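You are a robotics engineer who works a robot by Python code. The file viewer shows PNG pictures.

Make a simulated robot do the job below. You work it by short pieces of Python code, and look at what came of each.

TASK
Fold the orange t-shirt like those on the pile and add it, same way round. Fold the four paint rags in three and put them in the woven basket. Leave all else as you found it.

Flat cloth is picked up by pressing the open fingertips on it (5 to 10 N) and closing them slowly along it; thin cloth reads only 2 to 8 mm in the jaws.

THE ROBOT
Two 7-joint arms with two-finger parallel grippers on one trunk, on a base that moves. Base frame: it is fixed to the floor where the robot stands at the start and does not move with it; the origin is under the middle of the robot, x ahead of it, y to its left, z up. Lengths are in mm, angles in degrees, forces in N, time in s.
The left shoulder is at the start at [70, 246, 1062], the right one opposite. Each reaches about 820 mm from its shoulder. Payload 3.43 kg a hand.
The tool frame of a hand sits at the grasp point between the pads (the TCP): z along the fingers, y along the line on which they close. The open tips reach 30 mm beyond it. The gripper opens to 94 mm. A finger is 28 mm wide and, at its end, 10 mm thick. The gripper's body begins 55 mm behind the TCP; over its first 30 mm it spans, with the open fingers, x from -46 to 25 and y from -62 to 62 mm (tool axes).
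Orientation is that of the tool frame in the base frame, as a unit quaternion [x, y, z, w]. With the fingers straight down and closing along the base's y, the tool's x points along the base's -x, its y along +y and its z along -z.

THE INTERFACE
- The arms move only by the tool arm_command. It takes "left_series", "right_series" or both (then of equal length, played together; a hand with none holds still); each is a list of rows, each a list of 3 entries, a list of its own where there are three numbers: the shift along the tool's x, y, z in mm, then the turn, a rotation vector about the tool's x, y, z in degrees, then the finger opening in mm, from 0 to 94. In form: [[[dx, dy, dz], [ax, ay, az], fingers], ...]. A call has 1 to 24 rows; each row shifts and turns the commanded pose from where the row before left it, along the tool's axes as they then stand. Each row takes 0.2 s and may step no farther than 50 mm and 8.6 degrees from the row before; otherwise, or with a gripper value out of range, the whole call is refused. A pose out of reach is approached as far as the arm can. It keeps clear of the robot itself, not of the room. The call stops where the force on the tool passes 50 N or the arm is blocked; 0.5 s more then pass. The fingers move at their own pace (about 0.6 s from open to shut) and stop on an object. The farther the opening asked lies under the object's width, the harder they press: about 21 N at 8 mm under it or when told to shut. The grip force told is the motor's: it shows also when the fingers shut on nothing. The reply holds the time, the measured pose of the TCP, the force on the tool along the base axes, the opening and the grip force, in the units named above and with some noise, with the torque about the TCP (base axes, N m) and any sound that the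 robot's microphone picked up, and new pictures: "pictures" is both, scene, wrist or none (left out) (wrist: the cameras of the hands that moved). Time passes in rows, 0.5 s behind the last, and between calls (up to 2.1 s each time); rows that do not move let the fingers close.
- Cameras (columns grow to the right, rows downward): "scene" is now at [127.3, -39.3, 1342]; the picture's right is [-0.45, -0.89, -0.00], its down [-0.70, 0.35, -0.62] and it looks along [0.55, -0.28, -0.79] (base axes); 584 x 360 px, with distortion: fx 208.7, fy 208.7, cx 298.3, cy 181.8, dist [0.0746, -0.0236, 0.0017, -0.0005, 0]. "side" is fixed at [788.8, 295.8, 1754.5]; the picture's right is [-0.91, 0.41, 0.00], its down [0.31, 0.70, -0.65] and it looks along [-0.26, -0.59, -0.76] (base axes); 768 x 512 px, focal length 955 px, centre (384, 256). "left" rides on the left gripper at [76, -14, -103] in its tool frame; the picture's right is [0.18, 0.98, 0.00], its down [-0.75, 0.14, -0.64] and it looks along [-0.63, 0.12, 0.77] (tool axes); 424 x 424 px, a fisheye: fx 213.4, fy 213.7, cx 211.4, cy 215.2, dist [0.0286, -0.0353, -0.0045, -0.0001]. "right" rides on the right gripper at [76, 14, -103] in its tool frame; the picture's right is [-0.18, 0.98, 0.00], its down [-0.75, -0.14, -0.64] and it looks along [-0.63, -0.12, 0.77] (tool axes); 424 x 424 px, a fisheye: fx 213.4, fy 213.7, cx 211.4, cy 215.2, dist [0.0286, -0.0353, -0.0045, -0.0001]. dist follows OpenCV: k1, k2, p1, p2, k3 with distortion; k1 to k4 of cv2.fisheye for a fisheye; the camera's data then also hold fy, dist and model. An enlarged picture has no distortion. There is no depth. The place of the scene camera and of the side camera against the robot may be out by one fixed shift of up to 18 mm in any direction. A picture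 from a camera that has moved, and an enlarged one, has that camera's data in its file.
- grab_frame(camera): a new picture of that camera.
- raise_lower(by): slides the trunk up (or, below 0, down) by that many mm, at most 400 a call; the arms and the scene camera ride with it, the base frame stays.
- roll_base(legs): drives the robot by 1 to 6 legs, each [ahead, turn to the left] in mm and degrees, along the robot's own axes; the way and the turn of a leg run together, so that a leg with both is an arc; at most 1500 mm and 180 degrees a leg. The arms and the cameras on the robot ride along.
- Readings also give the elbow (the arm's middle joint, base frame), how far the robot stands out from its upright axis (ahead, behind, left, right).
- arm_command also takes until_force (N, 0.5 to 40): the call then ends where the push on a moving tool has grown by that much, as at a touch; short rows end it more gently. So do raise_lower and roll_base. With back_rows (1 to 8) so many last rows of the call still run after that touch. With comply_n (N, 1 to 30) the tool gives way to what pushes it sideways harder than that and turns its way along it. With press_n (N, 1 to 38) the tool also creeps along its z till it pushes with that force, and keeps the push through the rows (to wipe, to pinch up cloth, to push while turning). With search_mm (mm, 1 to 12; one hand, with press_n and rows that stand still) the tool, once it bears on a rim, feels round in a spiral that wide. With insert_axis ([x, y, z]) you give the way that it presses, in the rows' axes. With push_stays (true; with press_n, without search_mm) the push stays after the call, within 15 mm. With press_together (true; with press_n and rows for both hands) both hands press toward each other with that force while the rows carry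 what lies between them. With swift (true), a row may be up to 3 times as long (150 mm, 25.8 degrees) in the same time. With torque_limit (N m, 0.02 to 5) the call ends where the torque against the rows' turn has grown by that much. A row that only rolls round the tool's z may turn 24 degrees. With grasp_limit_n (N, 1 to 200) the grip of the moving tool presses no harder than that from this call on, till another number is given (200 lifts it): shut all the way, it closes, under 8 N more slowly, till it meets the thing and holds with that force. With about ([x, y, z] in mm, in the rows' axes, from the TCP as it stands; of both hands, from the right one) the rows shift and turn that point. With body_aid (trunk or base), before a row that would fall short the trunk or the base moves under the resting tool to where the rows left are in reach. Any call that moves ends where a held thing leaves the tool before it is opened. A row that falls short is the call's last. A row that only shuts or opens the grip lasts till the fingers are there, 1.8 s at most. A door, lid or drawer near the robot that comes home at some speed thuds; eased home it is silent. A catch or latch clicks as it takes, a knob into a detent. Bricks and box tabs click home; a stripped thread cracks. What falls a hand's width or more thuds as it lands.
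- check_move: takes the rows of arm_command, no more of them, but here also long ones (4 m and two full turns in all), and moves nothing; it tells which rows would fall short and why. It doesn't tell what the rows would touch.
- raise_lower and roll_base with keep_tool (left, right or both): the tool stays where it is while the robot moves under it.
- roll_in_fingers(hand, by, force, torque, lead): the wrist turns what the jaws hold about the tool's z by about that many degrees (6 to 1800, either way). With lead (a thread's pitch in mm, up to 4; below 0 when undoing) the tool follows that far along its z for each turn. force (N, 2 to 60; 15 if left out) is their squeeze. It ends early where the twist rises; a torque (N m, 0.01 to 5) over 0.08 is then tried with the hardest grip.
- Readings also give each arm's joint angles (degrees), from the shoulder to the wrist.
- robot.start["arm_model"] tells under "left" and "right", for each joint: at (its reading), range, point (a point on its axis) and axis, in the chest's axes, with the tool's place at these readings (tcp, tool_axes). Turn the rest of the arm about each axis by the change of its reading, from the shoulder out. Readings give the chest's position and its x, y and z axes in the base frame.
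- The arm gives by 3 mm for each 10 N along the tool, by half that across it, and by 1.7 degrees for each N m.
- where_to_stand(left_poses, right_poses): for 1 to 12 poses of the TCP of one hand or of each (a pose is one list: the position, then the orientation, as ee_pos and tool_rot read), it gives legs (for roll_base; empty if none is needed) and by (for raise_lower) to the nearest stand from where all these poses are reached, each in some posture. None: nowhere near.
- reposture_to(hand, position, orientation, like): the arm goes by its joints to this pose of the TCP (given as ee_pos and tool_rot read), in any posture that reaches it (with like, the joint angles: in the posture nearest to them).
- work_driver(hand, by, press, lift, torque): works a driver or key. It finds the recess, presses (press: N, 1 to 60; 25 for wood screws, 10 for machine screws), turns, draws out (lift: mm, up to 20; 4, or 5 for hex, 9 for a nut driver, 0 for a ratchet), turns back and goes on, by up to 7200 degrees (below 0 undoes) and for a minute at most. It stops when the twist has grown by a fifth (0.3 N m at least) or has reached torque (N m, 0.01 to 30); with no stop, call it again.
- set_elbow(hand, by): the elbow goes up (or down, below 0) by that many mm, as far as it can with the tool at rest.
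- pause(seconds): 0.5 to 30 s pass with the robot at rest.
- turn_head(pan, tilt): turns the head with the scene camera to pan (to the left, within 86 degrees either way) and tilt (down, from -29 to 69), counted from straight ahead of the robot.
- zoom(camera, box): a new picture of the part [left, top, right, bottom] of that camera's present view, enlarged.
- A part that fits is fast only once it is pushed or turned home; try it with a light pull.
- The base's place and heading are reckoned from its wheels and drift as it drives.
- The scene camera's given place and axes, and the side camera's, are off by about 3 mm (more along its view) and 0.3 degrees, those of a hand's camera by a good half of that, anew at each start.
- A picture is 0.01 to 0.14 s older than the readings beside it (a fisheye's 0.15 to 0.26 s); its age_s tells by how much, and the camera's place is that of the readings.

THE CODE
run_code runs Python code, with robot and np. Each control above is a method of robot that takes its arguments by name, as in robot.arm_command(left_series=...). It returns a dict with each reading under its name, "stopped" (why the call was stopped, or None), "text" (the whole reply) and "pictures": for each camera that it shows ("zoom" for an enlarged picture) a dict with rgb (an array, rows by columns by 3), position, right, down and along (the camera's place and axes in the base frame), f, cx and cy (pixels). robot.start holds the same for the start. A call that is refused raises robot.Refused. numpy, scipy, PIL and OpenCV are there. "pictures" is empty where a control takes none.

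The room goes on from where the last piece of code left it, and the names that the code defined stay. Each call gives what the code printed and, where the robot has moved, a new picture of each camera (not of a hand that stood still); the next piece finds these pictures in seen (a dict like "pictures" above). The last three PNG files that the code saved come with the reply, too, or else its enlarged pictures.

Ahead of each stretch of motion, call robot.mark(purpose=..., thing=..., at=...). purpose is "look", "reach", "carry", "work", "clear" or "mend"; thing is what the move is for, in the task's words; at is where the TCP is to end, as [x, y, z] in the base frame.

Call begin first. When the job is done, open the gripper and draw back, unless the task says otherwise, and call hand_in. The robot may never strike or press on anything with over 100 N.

Request:
begin()

```text
The code runs in /workdir/runs/start0.
clock: 0.0
left_ee_pos: [442.8, -80.0, 994.8]
left_tool_rot: [0.0, 1.0, 0.0, 0.001]
left_contact_force: [0.0, 0.0, 0.0]
left_moment: [0.0, 0.0, 0.0]
left_grip_width: 93.9
left_gripper_force: 0.0
left_joint angles: [123.6, 2.4, 73.1, 82.2, 95.7, 98.1, -137.9]
left_elbow: [317.0, 230.0, 1216.0]
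right_ee_pos: [295.6, -396.0, 967.0]
right_tool_rot: [0.002, 1.0, 0.002, -0.001]
right_contact_force: [0.0, 0.0, 0.0]
right_moment: [0.0, 0.0, 0.0]
right_grip_width: 93.9
right_gripper_force: 0.0
right_joint angles: [124.1, 108.6, 80.2, 136.9, -19.0, -148.9, 92.5]
right_elbow: [19.0, -530.0, 1021.0]
trunk travel left (down, up): [-642.0, 198.0]
robot x, y, heading: [-1.3, -0.1, 0.3]
stands out: [500.0, 270.0, 310.0, 600.0]
chest position: [0.1, -0.2, 1061.8]
chest axes: [[1.0, 0.0, -0.0001], [0.0, 1.0, 0.0002], [0.0001, -0.0002, 1.0]]
head pan, tilt: [-26.8, 51.8]
at 0 s; pictures: scene, right, left, side
```

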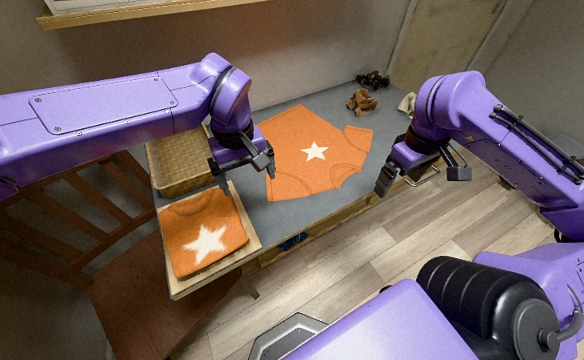

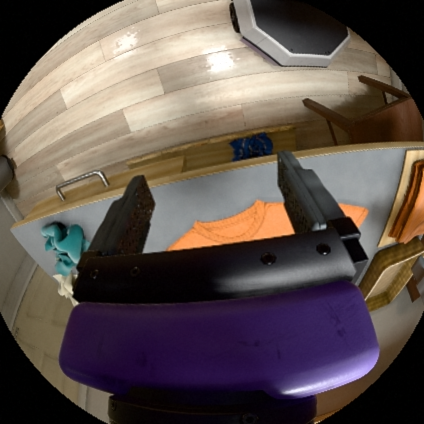

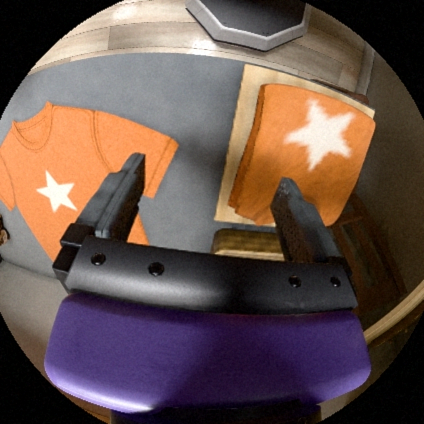

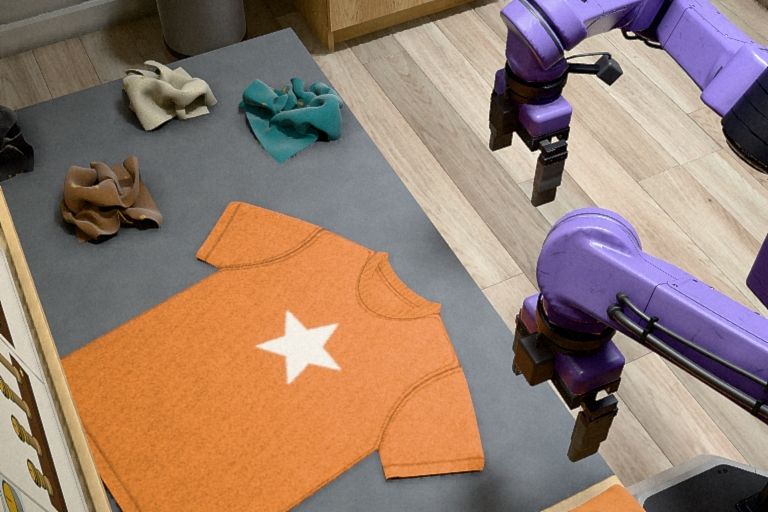

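```python
import numpy as np, cv2, json
from PIL import Image
print(robot.start.keys())
for k,v in robot.start['pictures'].items():
    print(k,{a:b for a,b in v.items() if a!='rgb'})
print(robot.start['arm_model'])
def save(p,name,scale=1):
    im=Image.fromarray(np.asarray(p['rgb'] if isinstance(p,dict) else p).astype(np.uint8))
    if scale!=1: im=im.resize((int(im.width*scale),int(im.height*scale)),Image.LANCZOS)
    im.save(name)
z1=robot.zoom(camera='scene',box=[130,110,290,310])['pictures']['zoom']; save(z1,'z1.png')
z2=robot.zoom(camera='scene',box=[240,60,450,220])['pictures']['zoom']; save(z2,'z2.png')
print({a:b for a,b in z1.items() if a!='rgb'}, z1['rgb'].shape)
save(robot.start['pictures']['scene'],'z3.png',2.5)
```

```text
dict_keys(['stopped', 'text', 'clock', 'left_ee_pos', 'left_tool_rot', 'left_contact_force', 'left_moment', 'left_grip_width', 'left_gripper_force', 'left_joint angles', 'left_elbow', 'right_ee_pos', 'right_tool_rot', 'right_contact_force', 'right_moment', 'right_grip_width', 'right_gripper_force', 'right_joint angles', 'right_elbow', 'trunk travel left (down, up)', 'robot x, y, heading', 'stands out', 'chest position', 'chest axes', 'head pan, tilt', 'pictures', 'arm_model'])
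scene {'position': array([ 127.3,  -39.3, 1342. ]), 'right': array([-4.509e-01, -8.926e-01, -1.000e-04]), 'down': array([-0.7011,  0.3542, -0.6189]), 'along': array([ 0.5525, -0.2789, -0.7855]), 'f': 208.7, 'cx': 298.3, 'cy': 181.8, 'fy': 208.7, 'dist': array([ 0.0746, -0.0236,  0.0017, -0.0005,  0.    ]), 'model': 'radial', 'age_s': 0.089}
right {'position': array([ 219.5, -382.1, 1069.5]), 'right': array([0.1874, 0.9823, 0.0024]), 'down': array([ 0.7546, -0.1455,  0.6399]), 'along': array([ 0.6289, -0.1181, -0.7686]), 'f': 213.4, 'cx': 211.4, 'cy': 215.2, 'fy': 213.7, 'dist': array([ 0.0286, -0.0353, -0.0045, -0.0001]), 'model': 'fisheye', 'age_s': 0.24}
left {'position': array([ 365.8,  -93.8, 1096.9]), 'right': array([-1.845e-01,  9.829e-01, -9.000e-04]), 'down': array([0.7531, 0.142 , 0.6424]), 'along': array([ 0.6316,  0.1178, -0.7664]), 'f': 213.4, 'cx': 211.4, 'cy': 215.2, 'fy': 213.7, 'dist': array([ 0.0286, -0.0353, -0.0045, -0.0001]), 'model': 'fisheye', 'age_s': 0.239}
side {'position': array([ 788.8,  295.8, 1754.5]), 'right': array([-0.913 ,  0.4079,  0.    ]), 'down': array([ 0.3112,  0.6967, -0.6463]), 'along': array([-0.2636, -0.5901, -0.763 ]), 'f': 955.4, 'cx': 384.0, 'cy': 256.0, 'age_s': 0.097}
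{'left': {'at': [123.63, 2.43, 73.09, 82.23, 95.7, 98.14, -137.9], 'range': [[-66.0, 170.0], [-23.0, 147.0], [-147.0, 147.0], [2.0, 144.0], [-164.0, 164.0], [-164.0, 164.0], [-172.0, 172.0]], 'point': [[69.9, 177.3, 0.0], [69.9, 246.5, 0.0], [142.1, 250.2, 48.1], [316.5, 230.5, 153.7], [372.9, 134.8, 155.6], [442.4, -79.4, 123.1], [442.4, -79.4, 68.1]], 'axis': [[0.0, -1.0, 0.0002], [-0.5539, 0.0002, 0.8326], [-0.8319, -0.0425, -0.5534], [0.5197, 0.2904, -0.8035], [-0.3054, 0.9415, 0.1427], [0.5794, 0.6434, 0.5003], [-0.0013, 0.0009, 1.0]], 'slides': [False, False, False, False, False, False, False], 'tcp': [442.6, -79.5, -66.9], 'tool_axes': [[-1.0, -0.0008, -0.0013], [-0.0008, 1.0, -0.0009], [0.0013, -0.0009, -1.0]]}, 'right': {'at': [124.14, 108.59, 80.16, 136.92, -19.03, -148.93, 92.46], 'range': [[-66.0, 170.0], [-23.0, 147.0], [-147.0, 147.0], [2.0, 144.0], [-164.0, 164.0], [-164.0, 164.0], [-172.0, 172.0]], 'point': [[69.9, -176.8, 0.1], [69.9, -246.1, 0.1], [47.0, -328.4, -15.4], [19.3, -529.8, -40.3], [116.9, -504.7, 6.4], [295.7, -396.0, 95.5], [295.6, -395.9, 40.5]], 'axis': [[0.0, -1.0, 0.0002], [0.5612, -0.0002, -0.8276], [-0.2639, -0.9478, -0.1787], [-0.419, -0.0543, 0.9064], [0.7861, 0.4778, 0.392], [0.8645, 0.0359, -0.5014], [-0.0016, 0.0024, -1.0]], 'slides': [False, False, False, False, False, False, False], 'tcp': [295.4, -395.5, -94.5], 'tool_axes': [[-1.0, 0.0028, 0.0016], [0.0028, 1.0, 0.0024], [-0.0016, 0.0024, -1.0]]}}
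{'position': array([ 127.3,  -39.3, 1342. ]), 'right': array([-4.509e-01, -8.926e-01, -1.000e-04]), 'down': array([-0.7011,  0.3542, -0.6189]), 'along': array([ 0.5525, -0.2789, -0.7855]), 'f': 382.3, 'cx': 447.7, 'cy': 130.6, 'age_s': 0.089} (359, 584, 3)
at 0 s; pictures: z1.png, z2.png, z3.png
```

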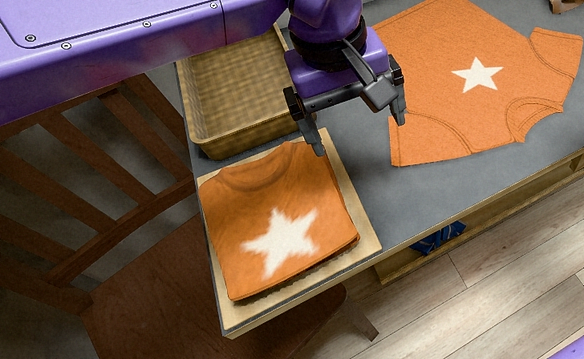

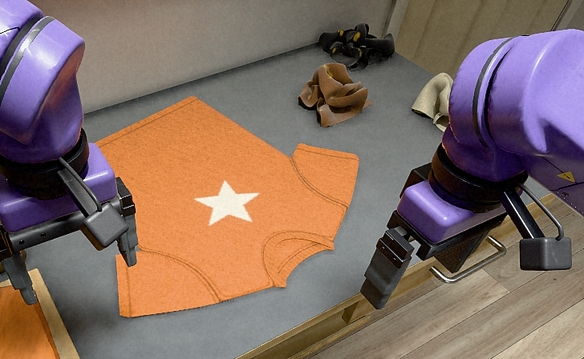

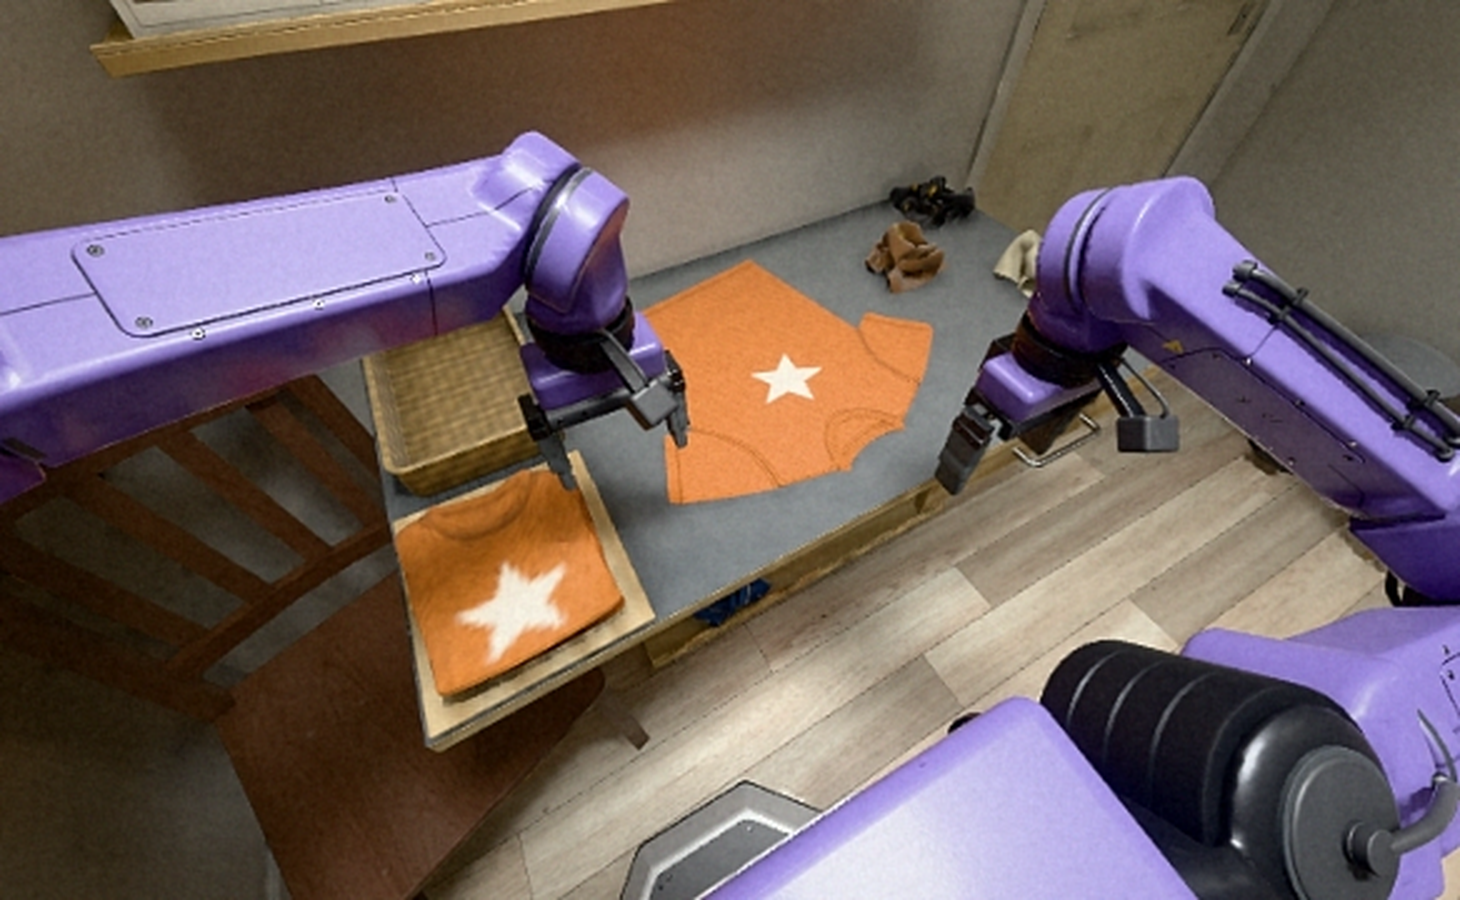

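```python
def zm(cam,box,name=None,scale=1):
    p=robot.zoom(camera=cam,box=box)['pictures']['zoom']
    if name: save(p,name,scale)
    return p
a=zm('side',[0,20,384,276],'z1.png',1.5)
b=zm('scene',[335,60,425,125],'z2.png',2)
c=zm('scene',[255,215,335,275],'z3.png',2)
```

```text
at 0 s; pictures: z1.png, z2.png, z3.png
```

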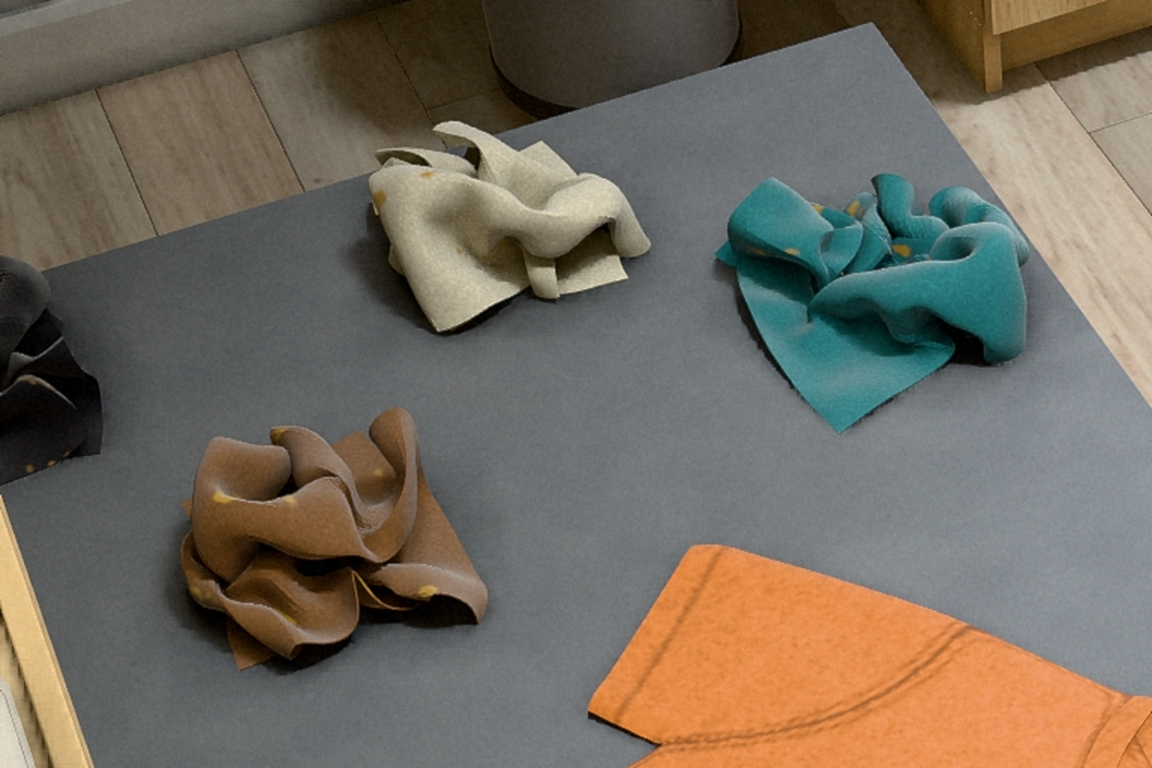

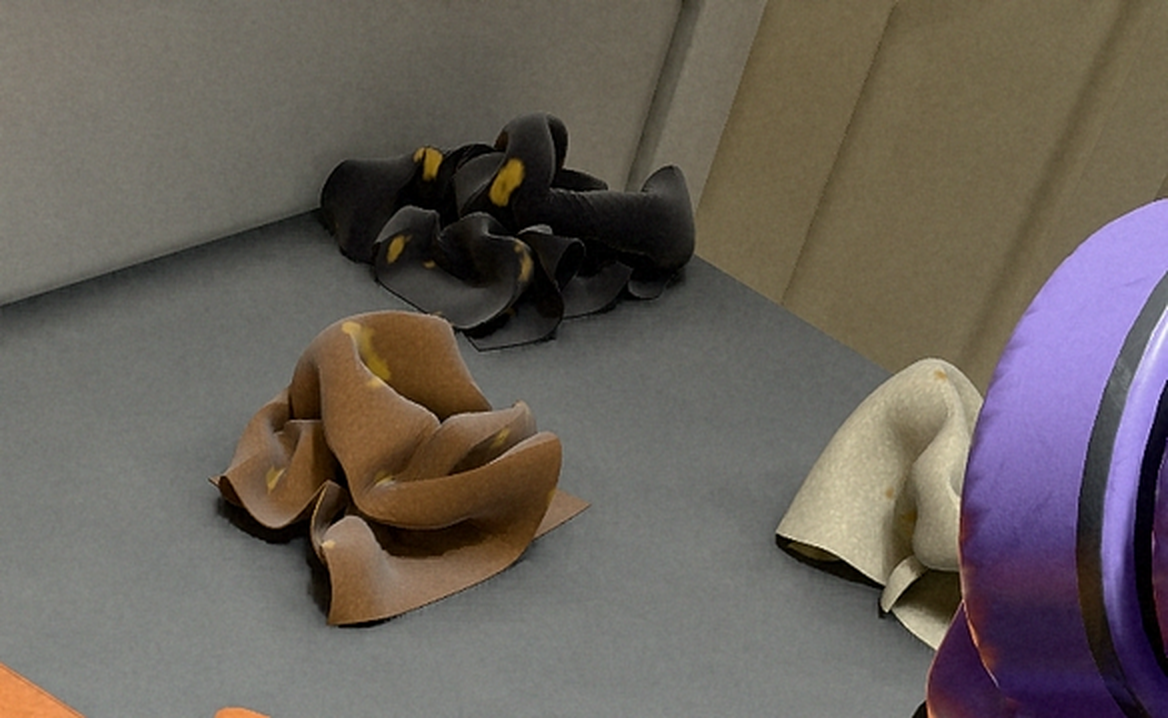

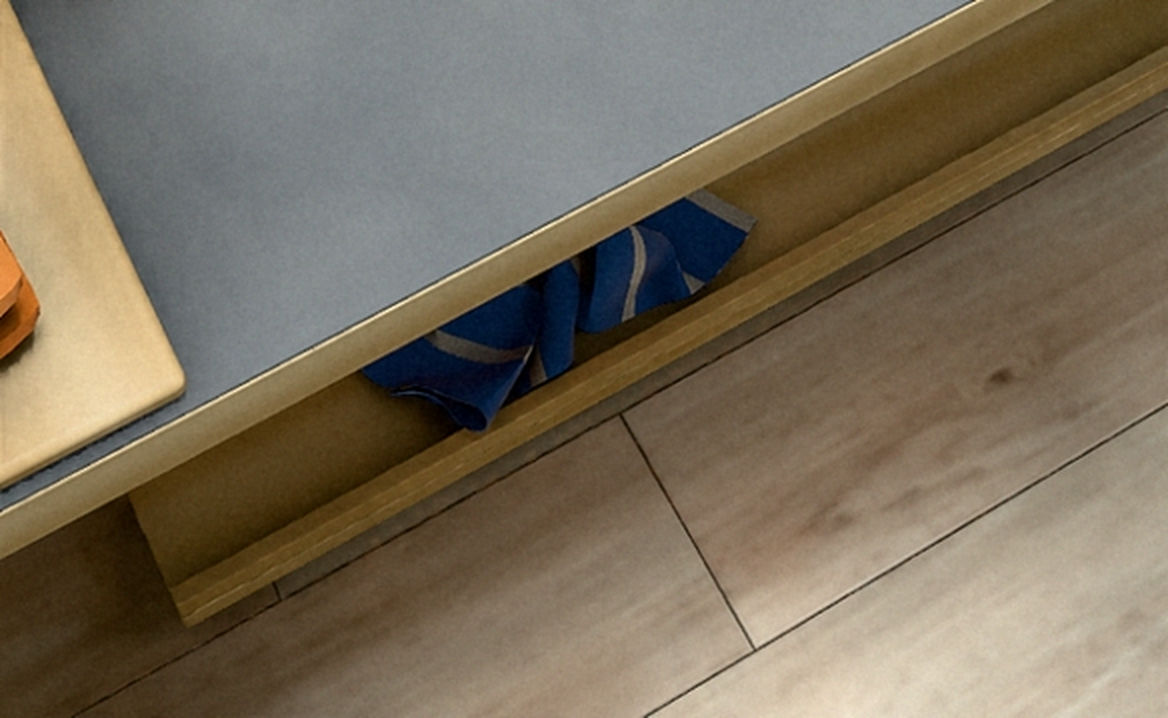

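```python
a=zm('scene',[150,175,270,305],'z1.png',2)
b=zm('left',[205,50,390,240],'z2.png',2)
c=zm('scene',[135,110,245,205],'z3.png',2)
for p in (a,b,c): print({k:v for k,v in p.items() if k!='rgb'},p['rgb'].shape)
```

```text
{'position': array([ 127.3,  -39.3, 1342. ]), 'right': array([-4.509e-01, -8.926e-01, -1.000e-04]), 'down': array([-0.7011,  0.3542, -0.6189]), 'along': array([ 0.5525, -0.2789, -0.7855]), 'f': 591.3, 'cx': 534.6, 'cy': 19.2, 'age_s': 0.089} (359, 584, 3)
{'position': array([ 365.8,  -93.8, 1096.9]), 'right': array([-1.845e-01,  9.829e-01, -9.000e-04]), 'down': array([0.7531, 0.142 , 0.6424]), 'along': array([ 0.6316,  0.1178, -0.7664]), 'f': 184.4, 'cx': 28.3, 'cy': 395.3, 'age_s': 0.239} (424, 424, 3)
{'position': array([ 127.3,  -39.3, 1342. ]), 'right': array([-4.509e-01, -8.926e-01, -1.000e-04]), 'down': array([-0.7011,  0.3542, -0.6189]), 'along': array([ 0.5525, -0.2789, -0.7855]), 'f': 797.3, 'cx': 693.6, 'cy': 271.2, 'age_s': 0.089} (359, 584, 3)
at 0 s; pictures: z1.png, z2.png, z3.png
```

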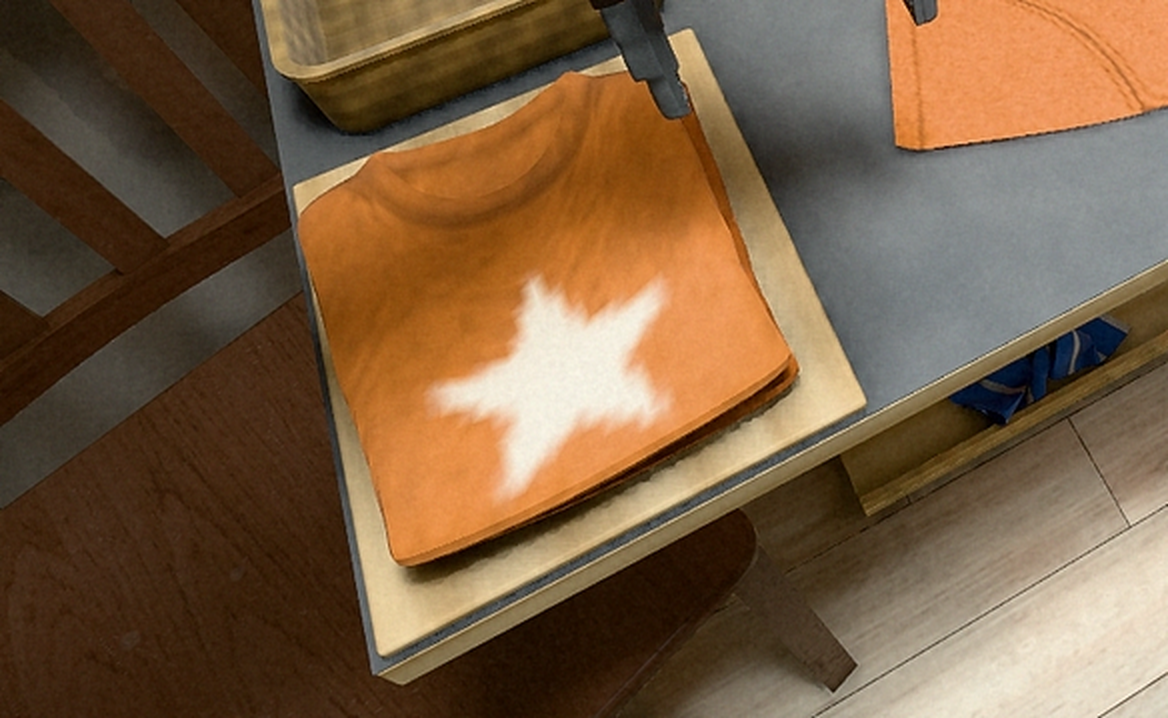

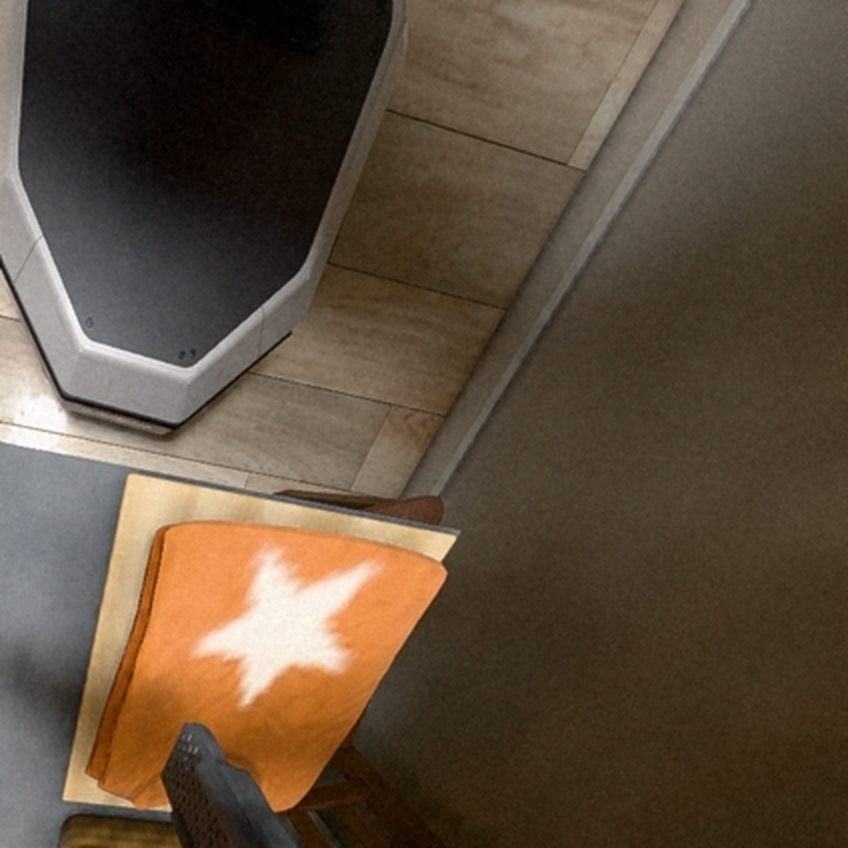

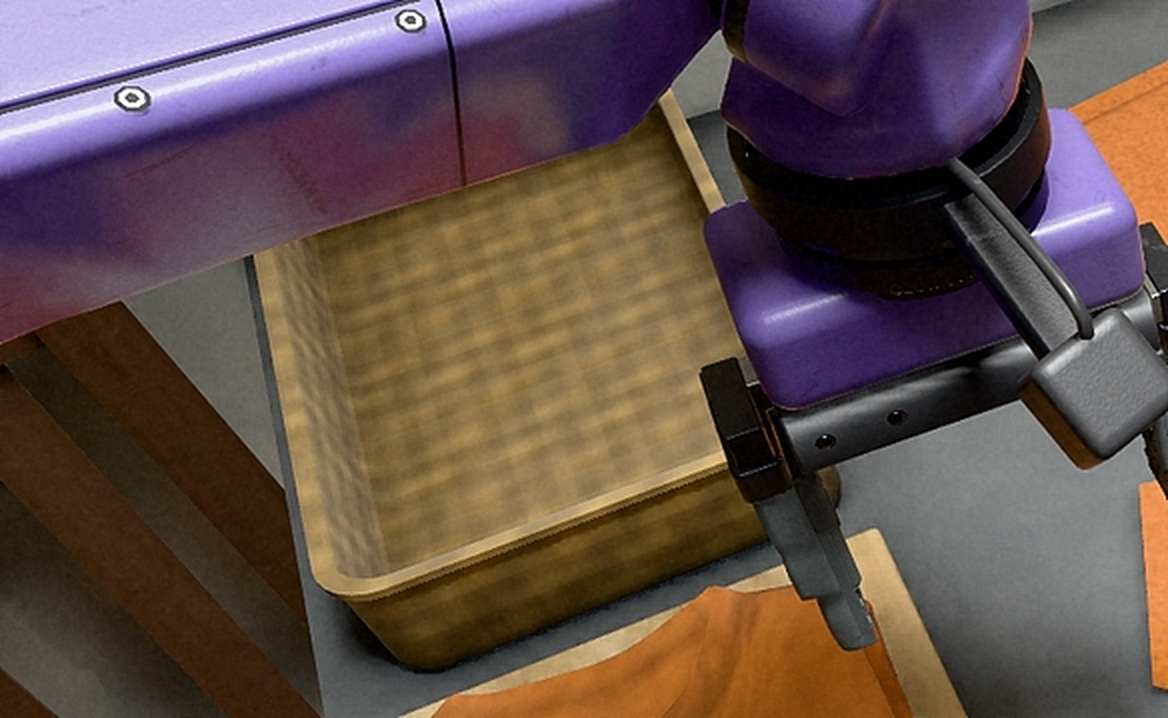

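```python
from scipy.spatial.transform import Rotation as Rot
def ray(p,u,v):
    fx=p['f']; fy=p.get('fy',fx)
    K=np.array([[fx,0,p['cx']],[0,fy,p['cy']],[0,0,1.]])
    m=p.get('model')
    pt=np.array([[[u,v]]],float)
    if m=='fisheye':
        xd=(u-p['cx'])/fx; yd=(v-p['cy'])/fy; td=np.hypot(xd,yd); th=td; k=p['dist']
        for _ in range(30):
            f=th*(1+k[0]*th**2+k[1]*th**4+k[2]*th**6+k[3]*th**8)-td
            df=1+3*k[0]*th**2+5*k[1]*th**4+7*k[2]*th**6+9*k[3]*th**8
            th-=f/df
        s=np.sin(th)/max(td,1e-9); c=np.array([xd*s,yd*s,np.cos(th)])
    elif m=='radial':
        q=cv2.undistortPointsIter(pt,K,np.array(p['dist'],float),None,None,(3,50,1e-9))[0,0]; c=np.array([q[0],q[1],1])
    else: c=np.array([(u-p['cx'])/fx,(v-p['cy'])/fy,1])
    d=c[0]*np.array(p['right'])+c[1]*np.array(p['down'])+c[2]*np.array(p['along'])
    return np.array(p['position'],float),d/np.linalg.norm(d)
def onz(p,u,v,z):
    o,d=ray(p,u,v); return o+d*(z-o[2])/d[2]
def proj(p,X):
    X=np.atleast_2d(np.array(X,float))-np.array(p['position'])
    c=np.stack([X@np.array(p['right']),X@np.array(p['down']),X@np.array(p['along'])],1)
    fx=p['f']; fy=p.get('fy',fx); m=p.get('model')
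    if m=='fisheye':
        r=np.hypot(c[:,0],c[:,1]); th=np.arctan2(r,c[:,2]); k=p['dist']
        td=th*(1+k[0]*th**2+k[1]*th**4+k[2]*th**6+k[3]*th**8); td[th>1.45]=50
        x=c[:,0]/np.maximum(r,1e-9)*td; y=c[:,1]/np.maximum(r,1e-9)*td
    else:
        zz=np.maximum(c[:,2],1e-3)
        x=c[:,0]/zz; y=c[:,1]/zz
        if m=='radial':
            k1,k2,p1,p2,k3=p['dist']; r2=x*x+y*y; g=1+k1*r2+k2*r2*r2+k3*r2**3
            bad=r2>3.0
            x,y=x*g+2*p1*x*y+p2*(r2+2*x*x), y*g+p1*(r2+2*y*y)+2*p2*x*y
            x[bad]=50
    return np.stack([x*fx+p['cx'],y*fy+p['cy']],1)
def tri(*obs):
    A=np.zeros((3,3)); b=np.zeros(3); rs=[ray(*o) for o in obs]
    for o,d in rs:
        M=np.eye(3)-np.outer(d,d); A+=M; b+=M@o
    X=np.linalg.solve(A,b)
    return X.round(1),[round(float(np.linalg.norm(np.cross(X-o,d))),1) for o,d in rs]
def ortho(p,z,xr,yr,res=1.0,grid=50):
    # top view: up=+x, left=+y
    xs=np.arange(xr[1],xr[0],-res); ys=np.arange(yr[1],yr[0],-res)
    YY,XX=np.meshgrid(ys,xs)
    uv=proj(p,np.stack([XX.ravel(),YY.ravel(),np.full(XX.size,z)],1)).astype(np.float32)
    im=cv2.remap(np.asarray(p['rgb']).astype(np.uint8),uv[:,0].reshape(XX.shape),uv[:,1].reshape(XX.shape),cv2.INTER_CUBIC)
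    im=np.ascontiguousarray(im)
    if grid:
        ov=im.copy()
        for x in np.arange(np.ceil(xr[0]/grid)*grid,xr[1],grid):
            r=int(round((xr[1]-x)/res)); cv2.line(ov,(0,r),(im.shape[1],r),(255,255,255),1)
        for y in np.arange(np.ceil(yr[0]/grid)*grid,yr[1],grid):
            c=int(round((yr[1]-y)/res)); cv2.line(ov,(c,0),(c,im.shape[0]),(255,255,255),1)
        im=cv2.addWeighted(ov,0.25,im,0.75,0)
        for x in np.arange(np.ceil(xr[0]/grid)*grid,xr[1],grid):
            r=int(round((xr[1]-x)/res)); cv2.putText(im,str(int(x)),(2,r+4),0,0.4,(255,255,0),1)
        for y in np.arange(np.ceil(yr[0]/grid)*grid,yr[1],grid):
            c=int(round((yr[1]-y)/res)); cv2.putText(im,str(int(y)),(c-16,12),0,0.4,(255,255,0),1)
    return im
S0=robot.start['pictures']
zs=zm('scene',[240,60,450,220])
zd=zm('side',[180,180,510,500])
print(zd['rgb'].shape,zs['rgb'].shape)
# star tips / sleeve corners
print(tri((zs,195,198),(S0['side'],341,371)))
for nm,a,b in [('starA',(195,198),(286,384)),('starB',(225,180),(256,347)),('starC',(260,194),(286,310)),('starD',(252,222),(339,324)),('starE',(209,225),(341,371)),('sleeveR out',(358,156),(232,202)),('sleeveR in',(299,144),(196,257)),('sleeveL out',(120,316),(483,470))]:
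    print(nm,tri((zs,*a),(S0['side'],*b)))
print('starL',tri((S0['left'],38,190),(S0['side'],286,310)),tri((S0['left'],179,145),(S0['side'],483,470),(zs,120,316)))
```

```text
(512, 768, 3) (359, 584, 3)
(array([ 590.1, -275.5,  852.6]), [7.3, 7.3])
starA (array([ 644.7, -309.7,  799.7]), [0.2, 0.2])
starB (array([ 659.7, -374.3,  800.9]), [1.0, 1.0])
starC (array([ 606.5, -412.7,  797.9]), [0.4, 0.4])
starD (array([ 554.7, -364.6,  800.3]), [0.2, 0.2])
starE (array([ 578.9, -300.2,  800.7]), [0.8, 0.8])
sleeveR out (array([ 609.8, -618.9,  799.5]), [1.4, 1.4])
sleeveR in (array([ 684.2, -542.6,  801.1]), [1.8, 1.8])
sleeveL out (array([ 485.2, -115. ,  799.8]), [1.1, 1.1])
starL (array([ 606.7, -411.7,  803.5]), [2.2, 2.2]) (array([ 485.9, -116.7,  799.5]), [3.3, 0.7, 2.8])
at 0 s; pictures: 010_zoom.png, 011_zoom.png
```

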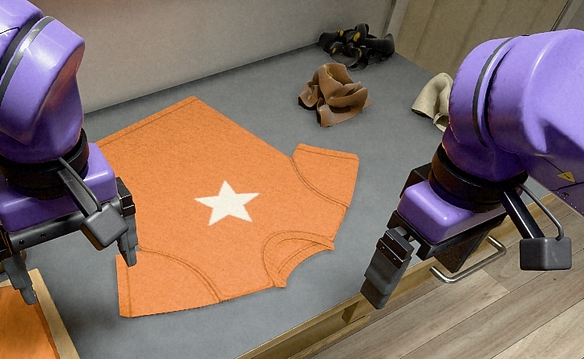

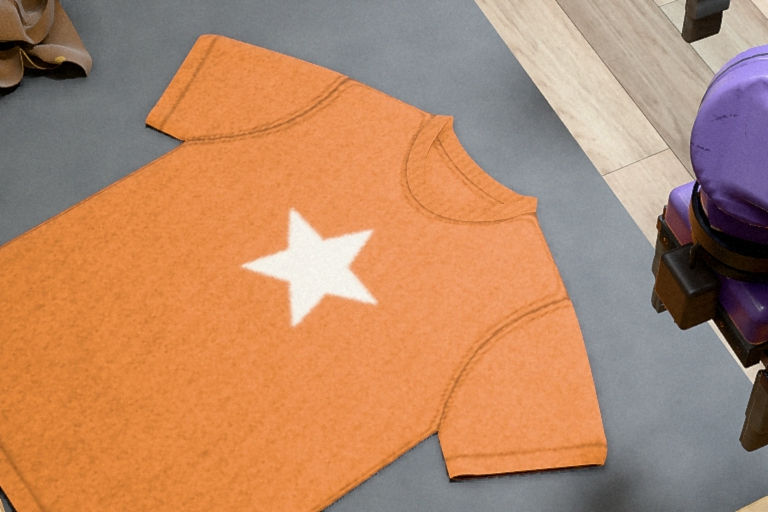

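```python
ZT=797
save(ortho(S0['scene'],800,(300,1050),(-1100,300),1.0),'o1.png')
save(ortho(S0['side'],800,(300,1050),(-1100,300),1.0),'o2.png')
save(ortho(S0['left'],800,(300,1050),(-1100,300),1.0),'o3.png')
```

```text
at 0 s; pictures: o1.png, o2.png, o3.png
```

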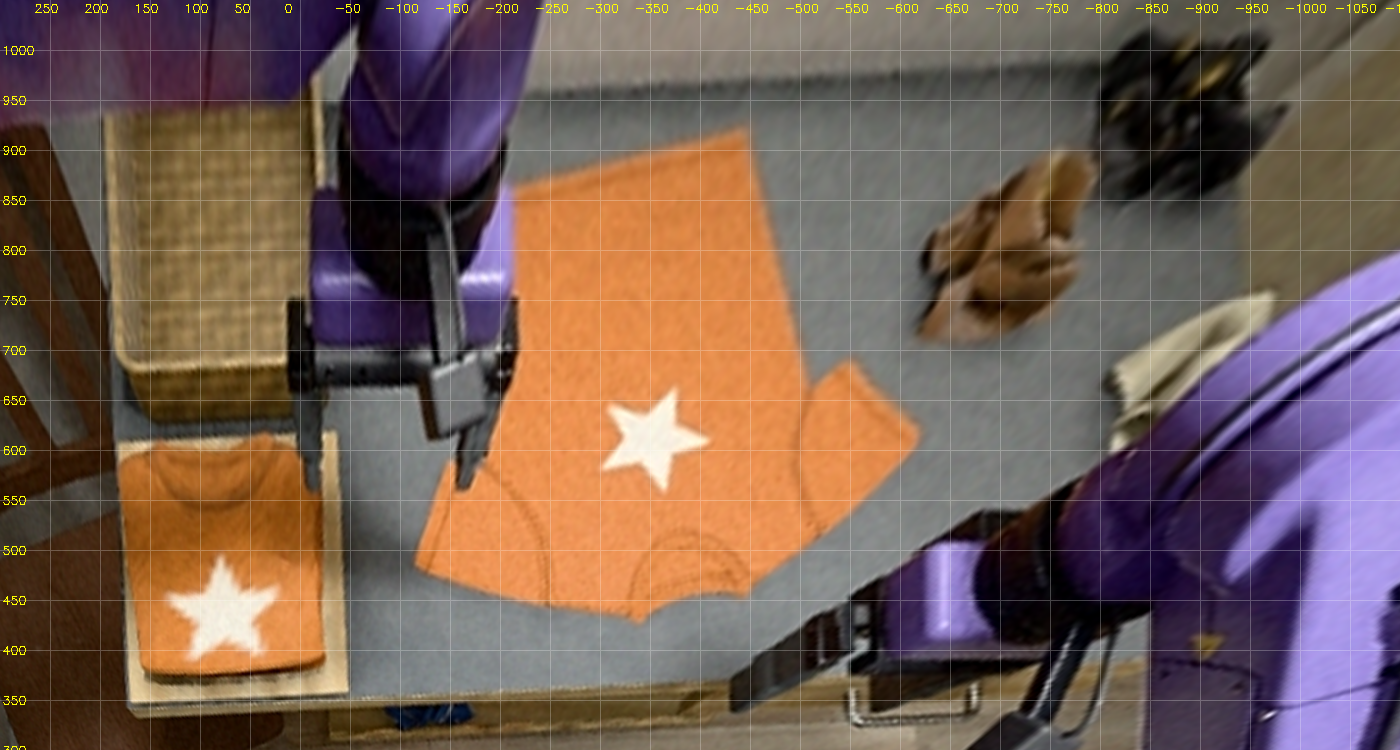

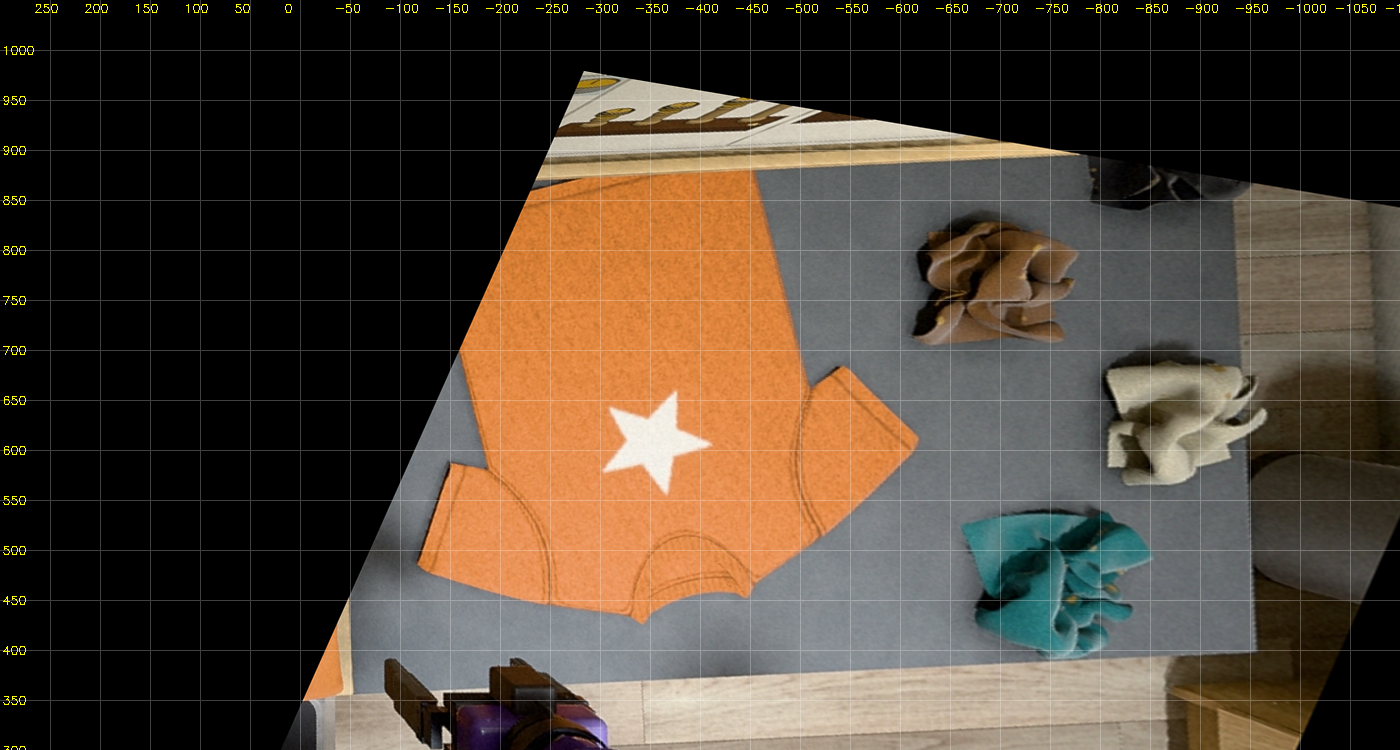

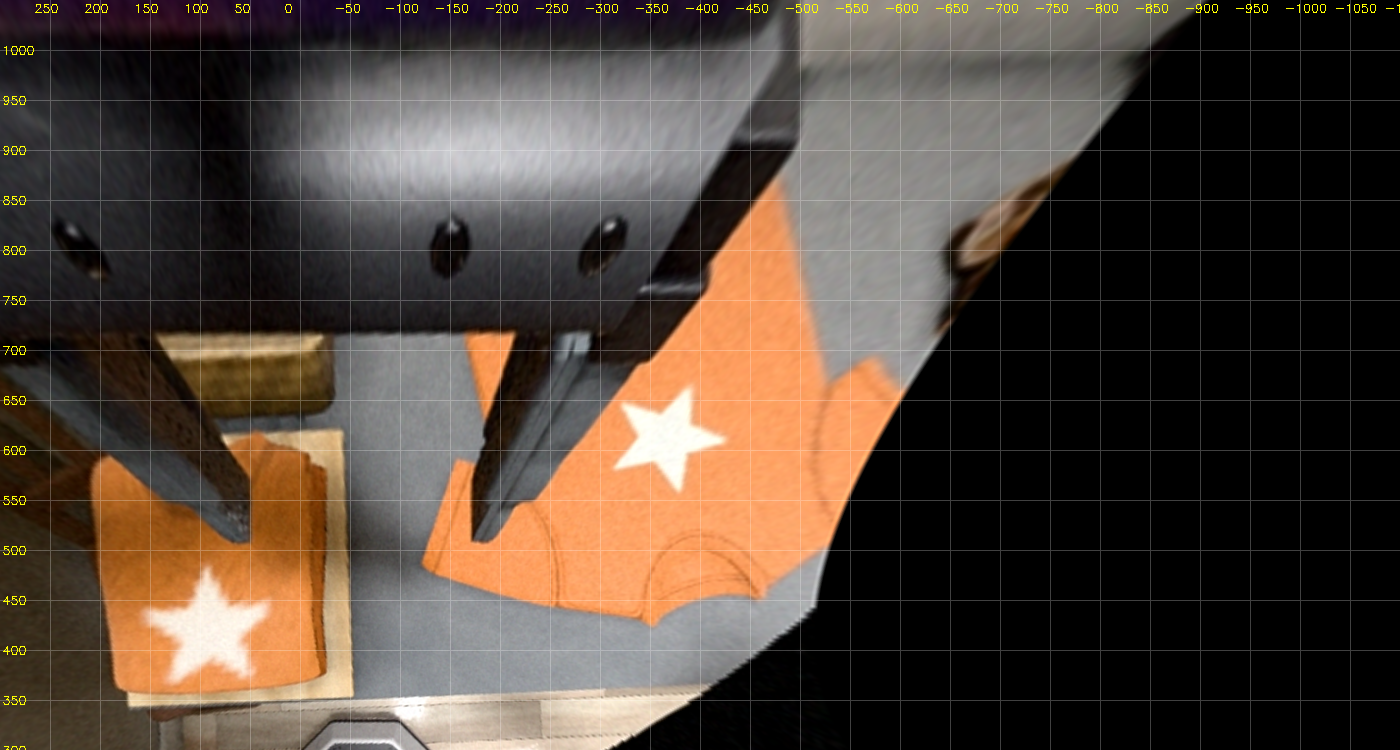

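```python
import time
save(S0['left'],'z1.png',3); save(S0['right'],'z2.png',3); save(S0['side'],'z3.png',2)
```

```text
at 0 s; pictures: z1.png, z2.png, z3.png
```

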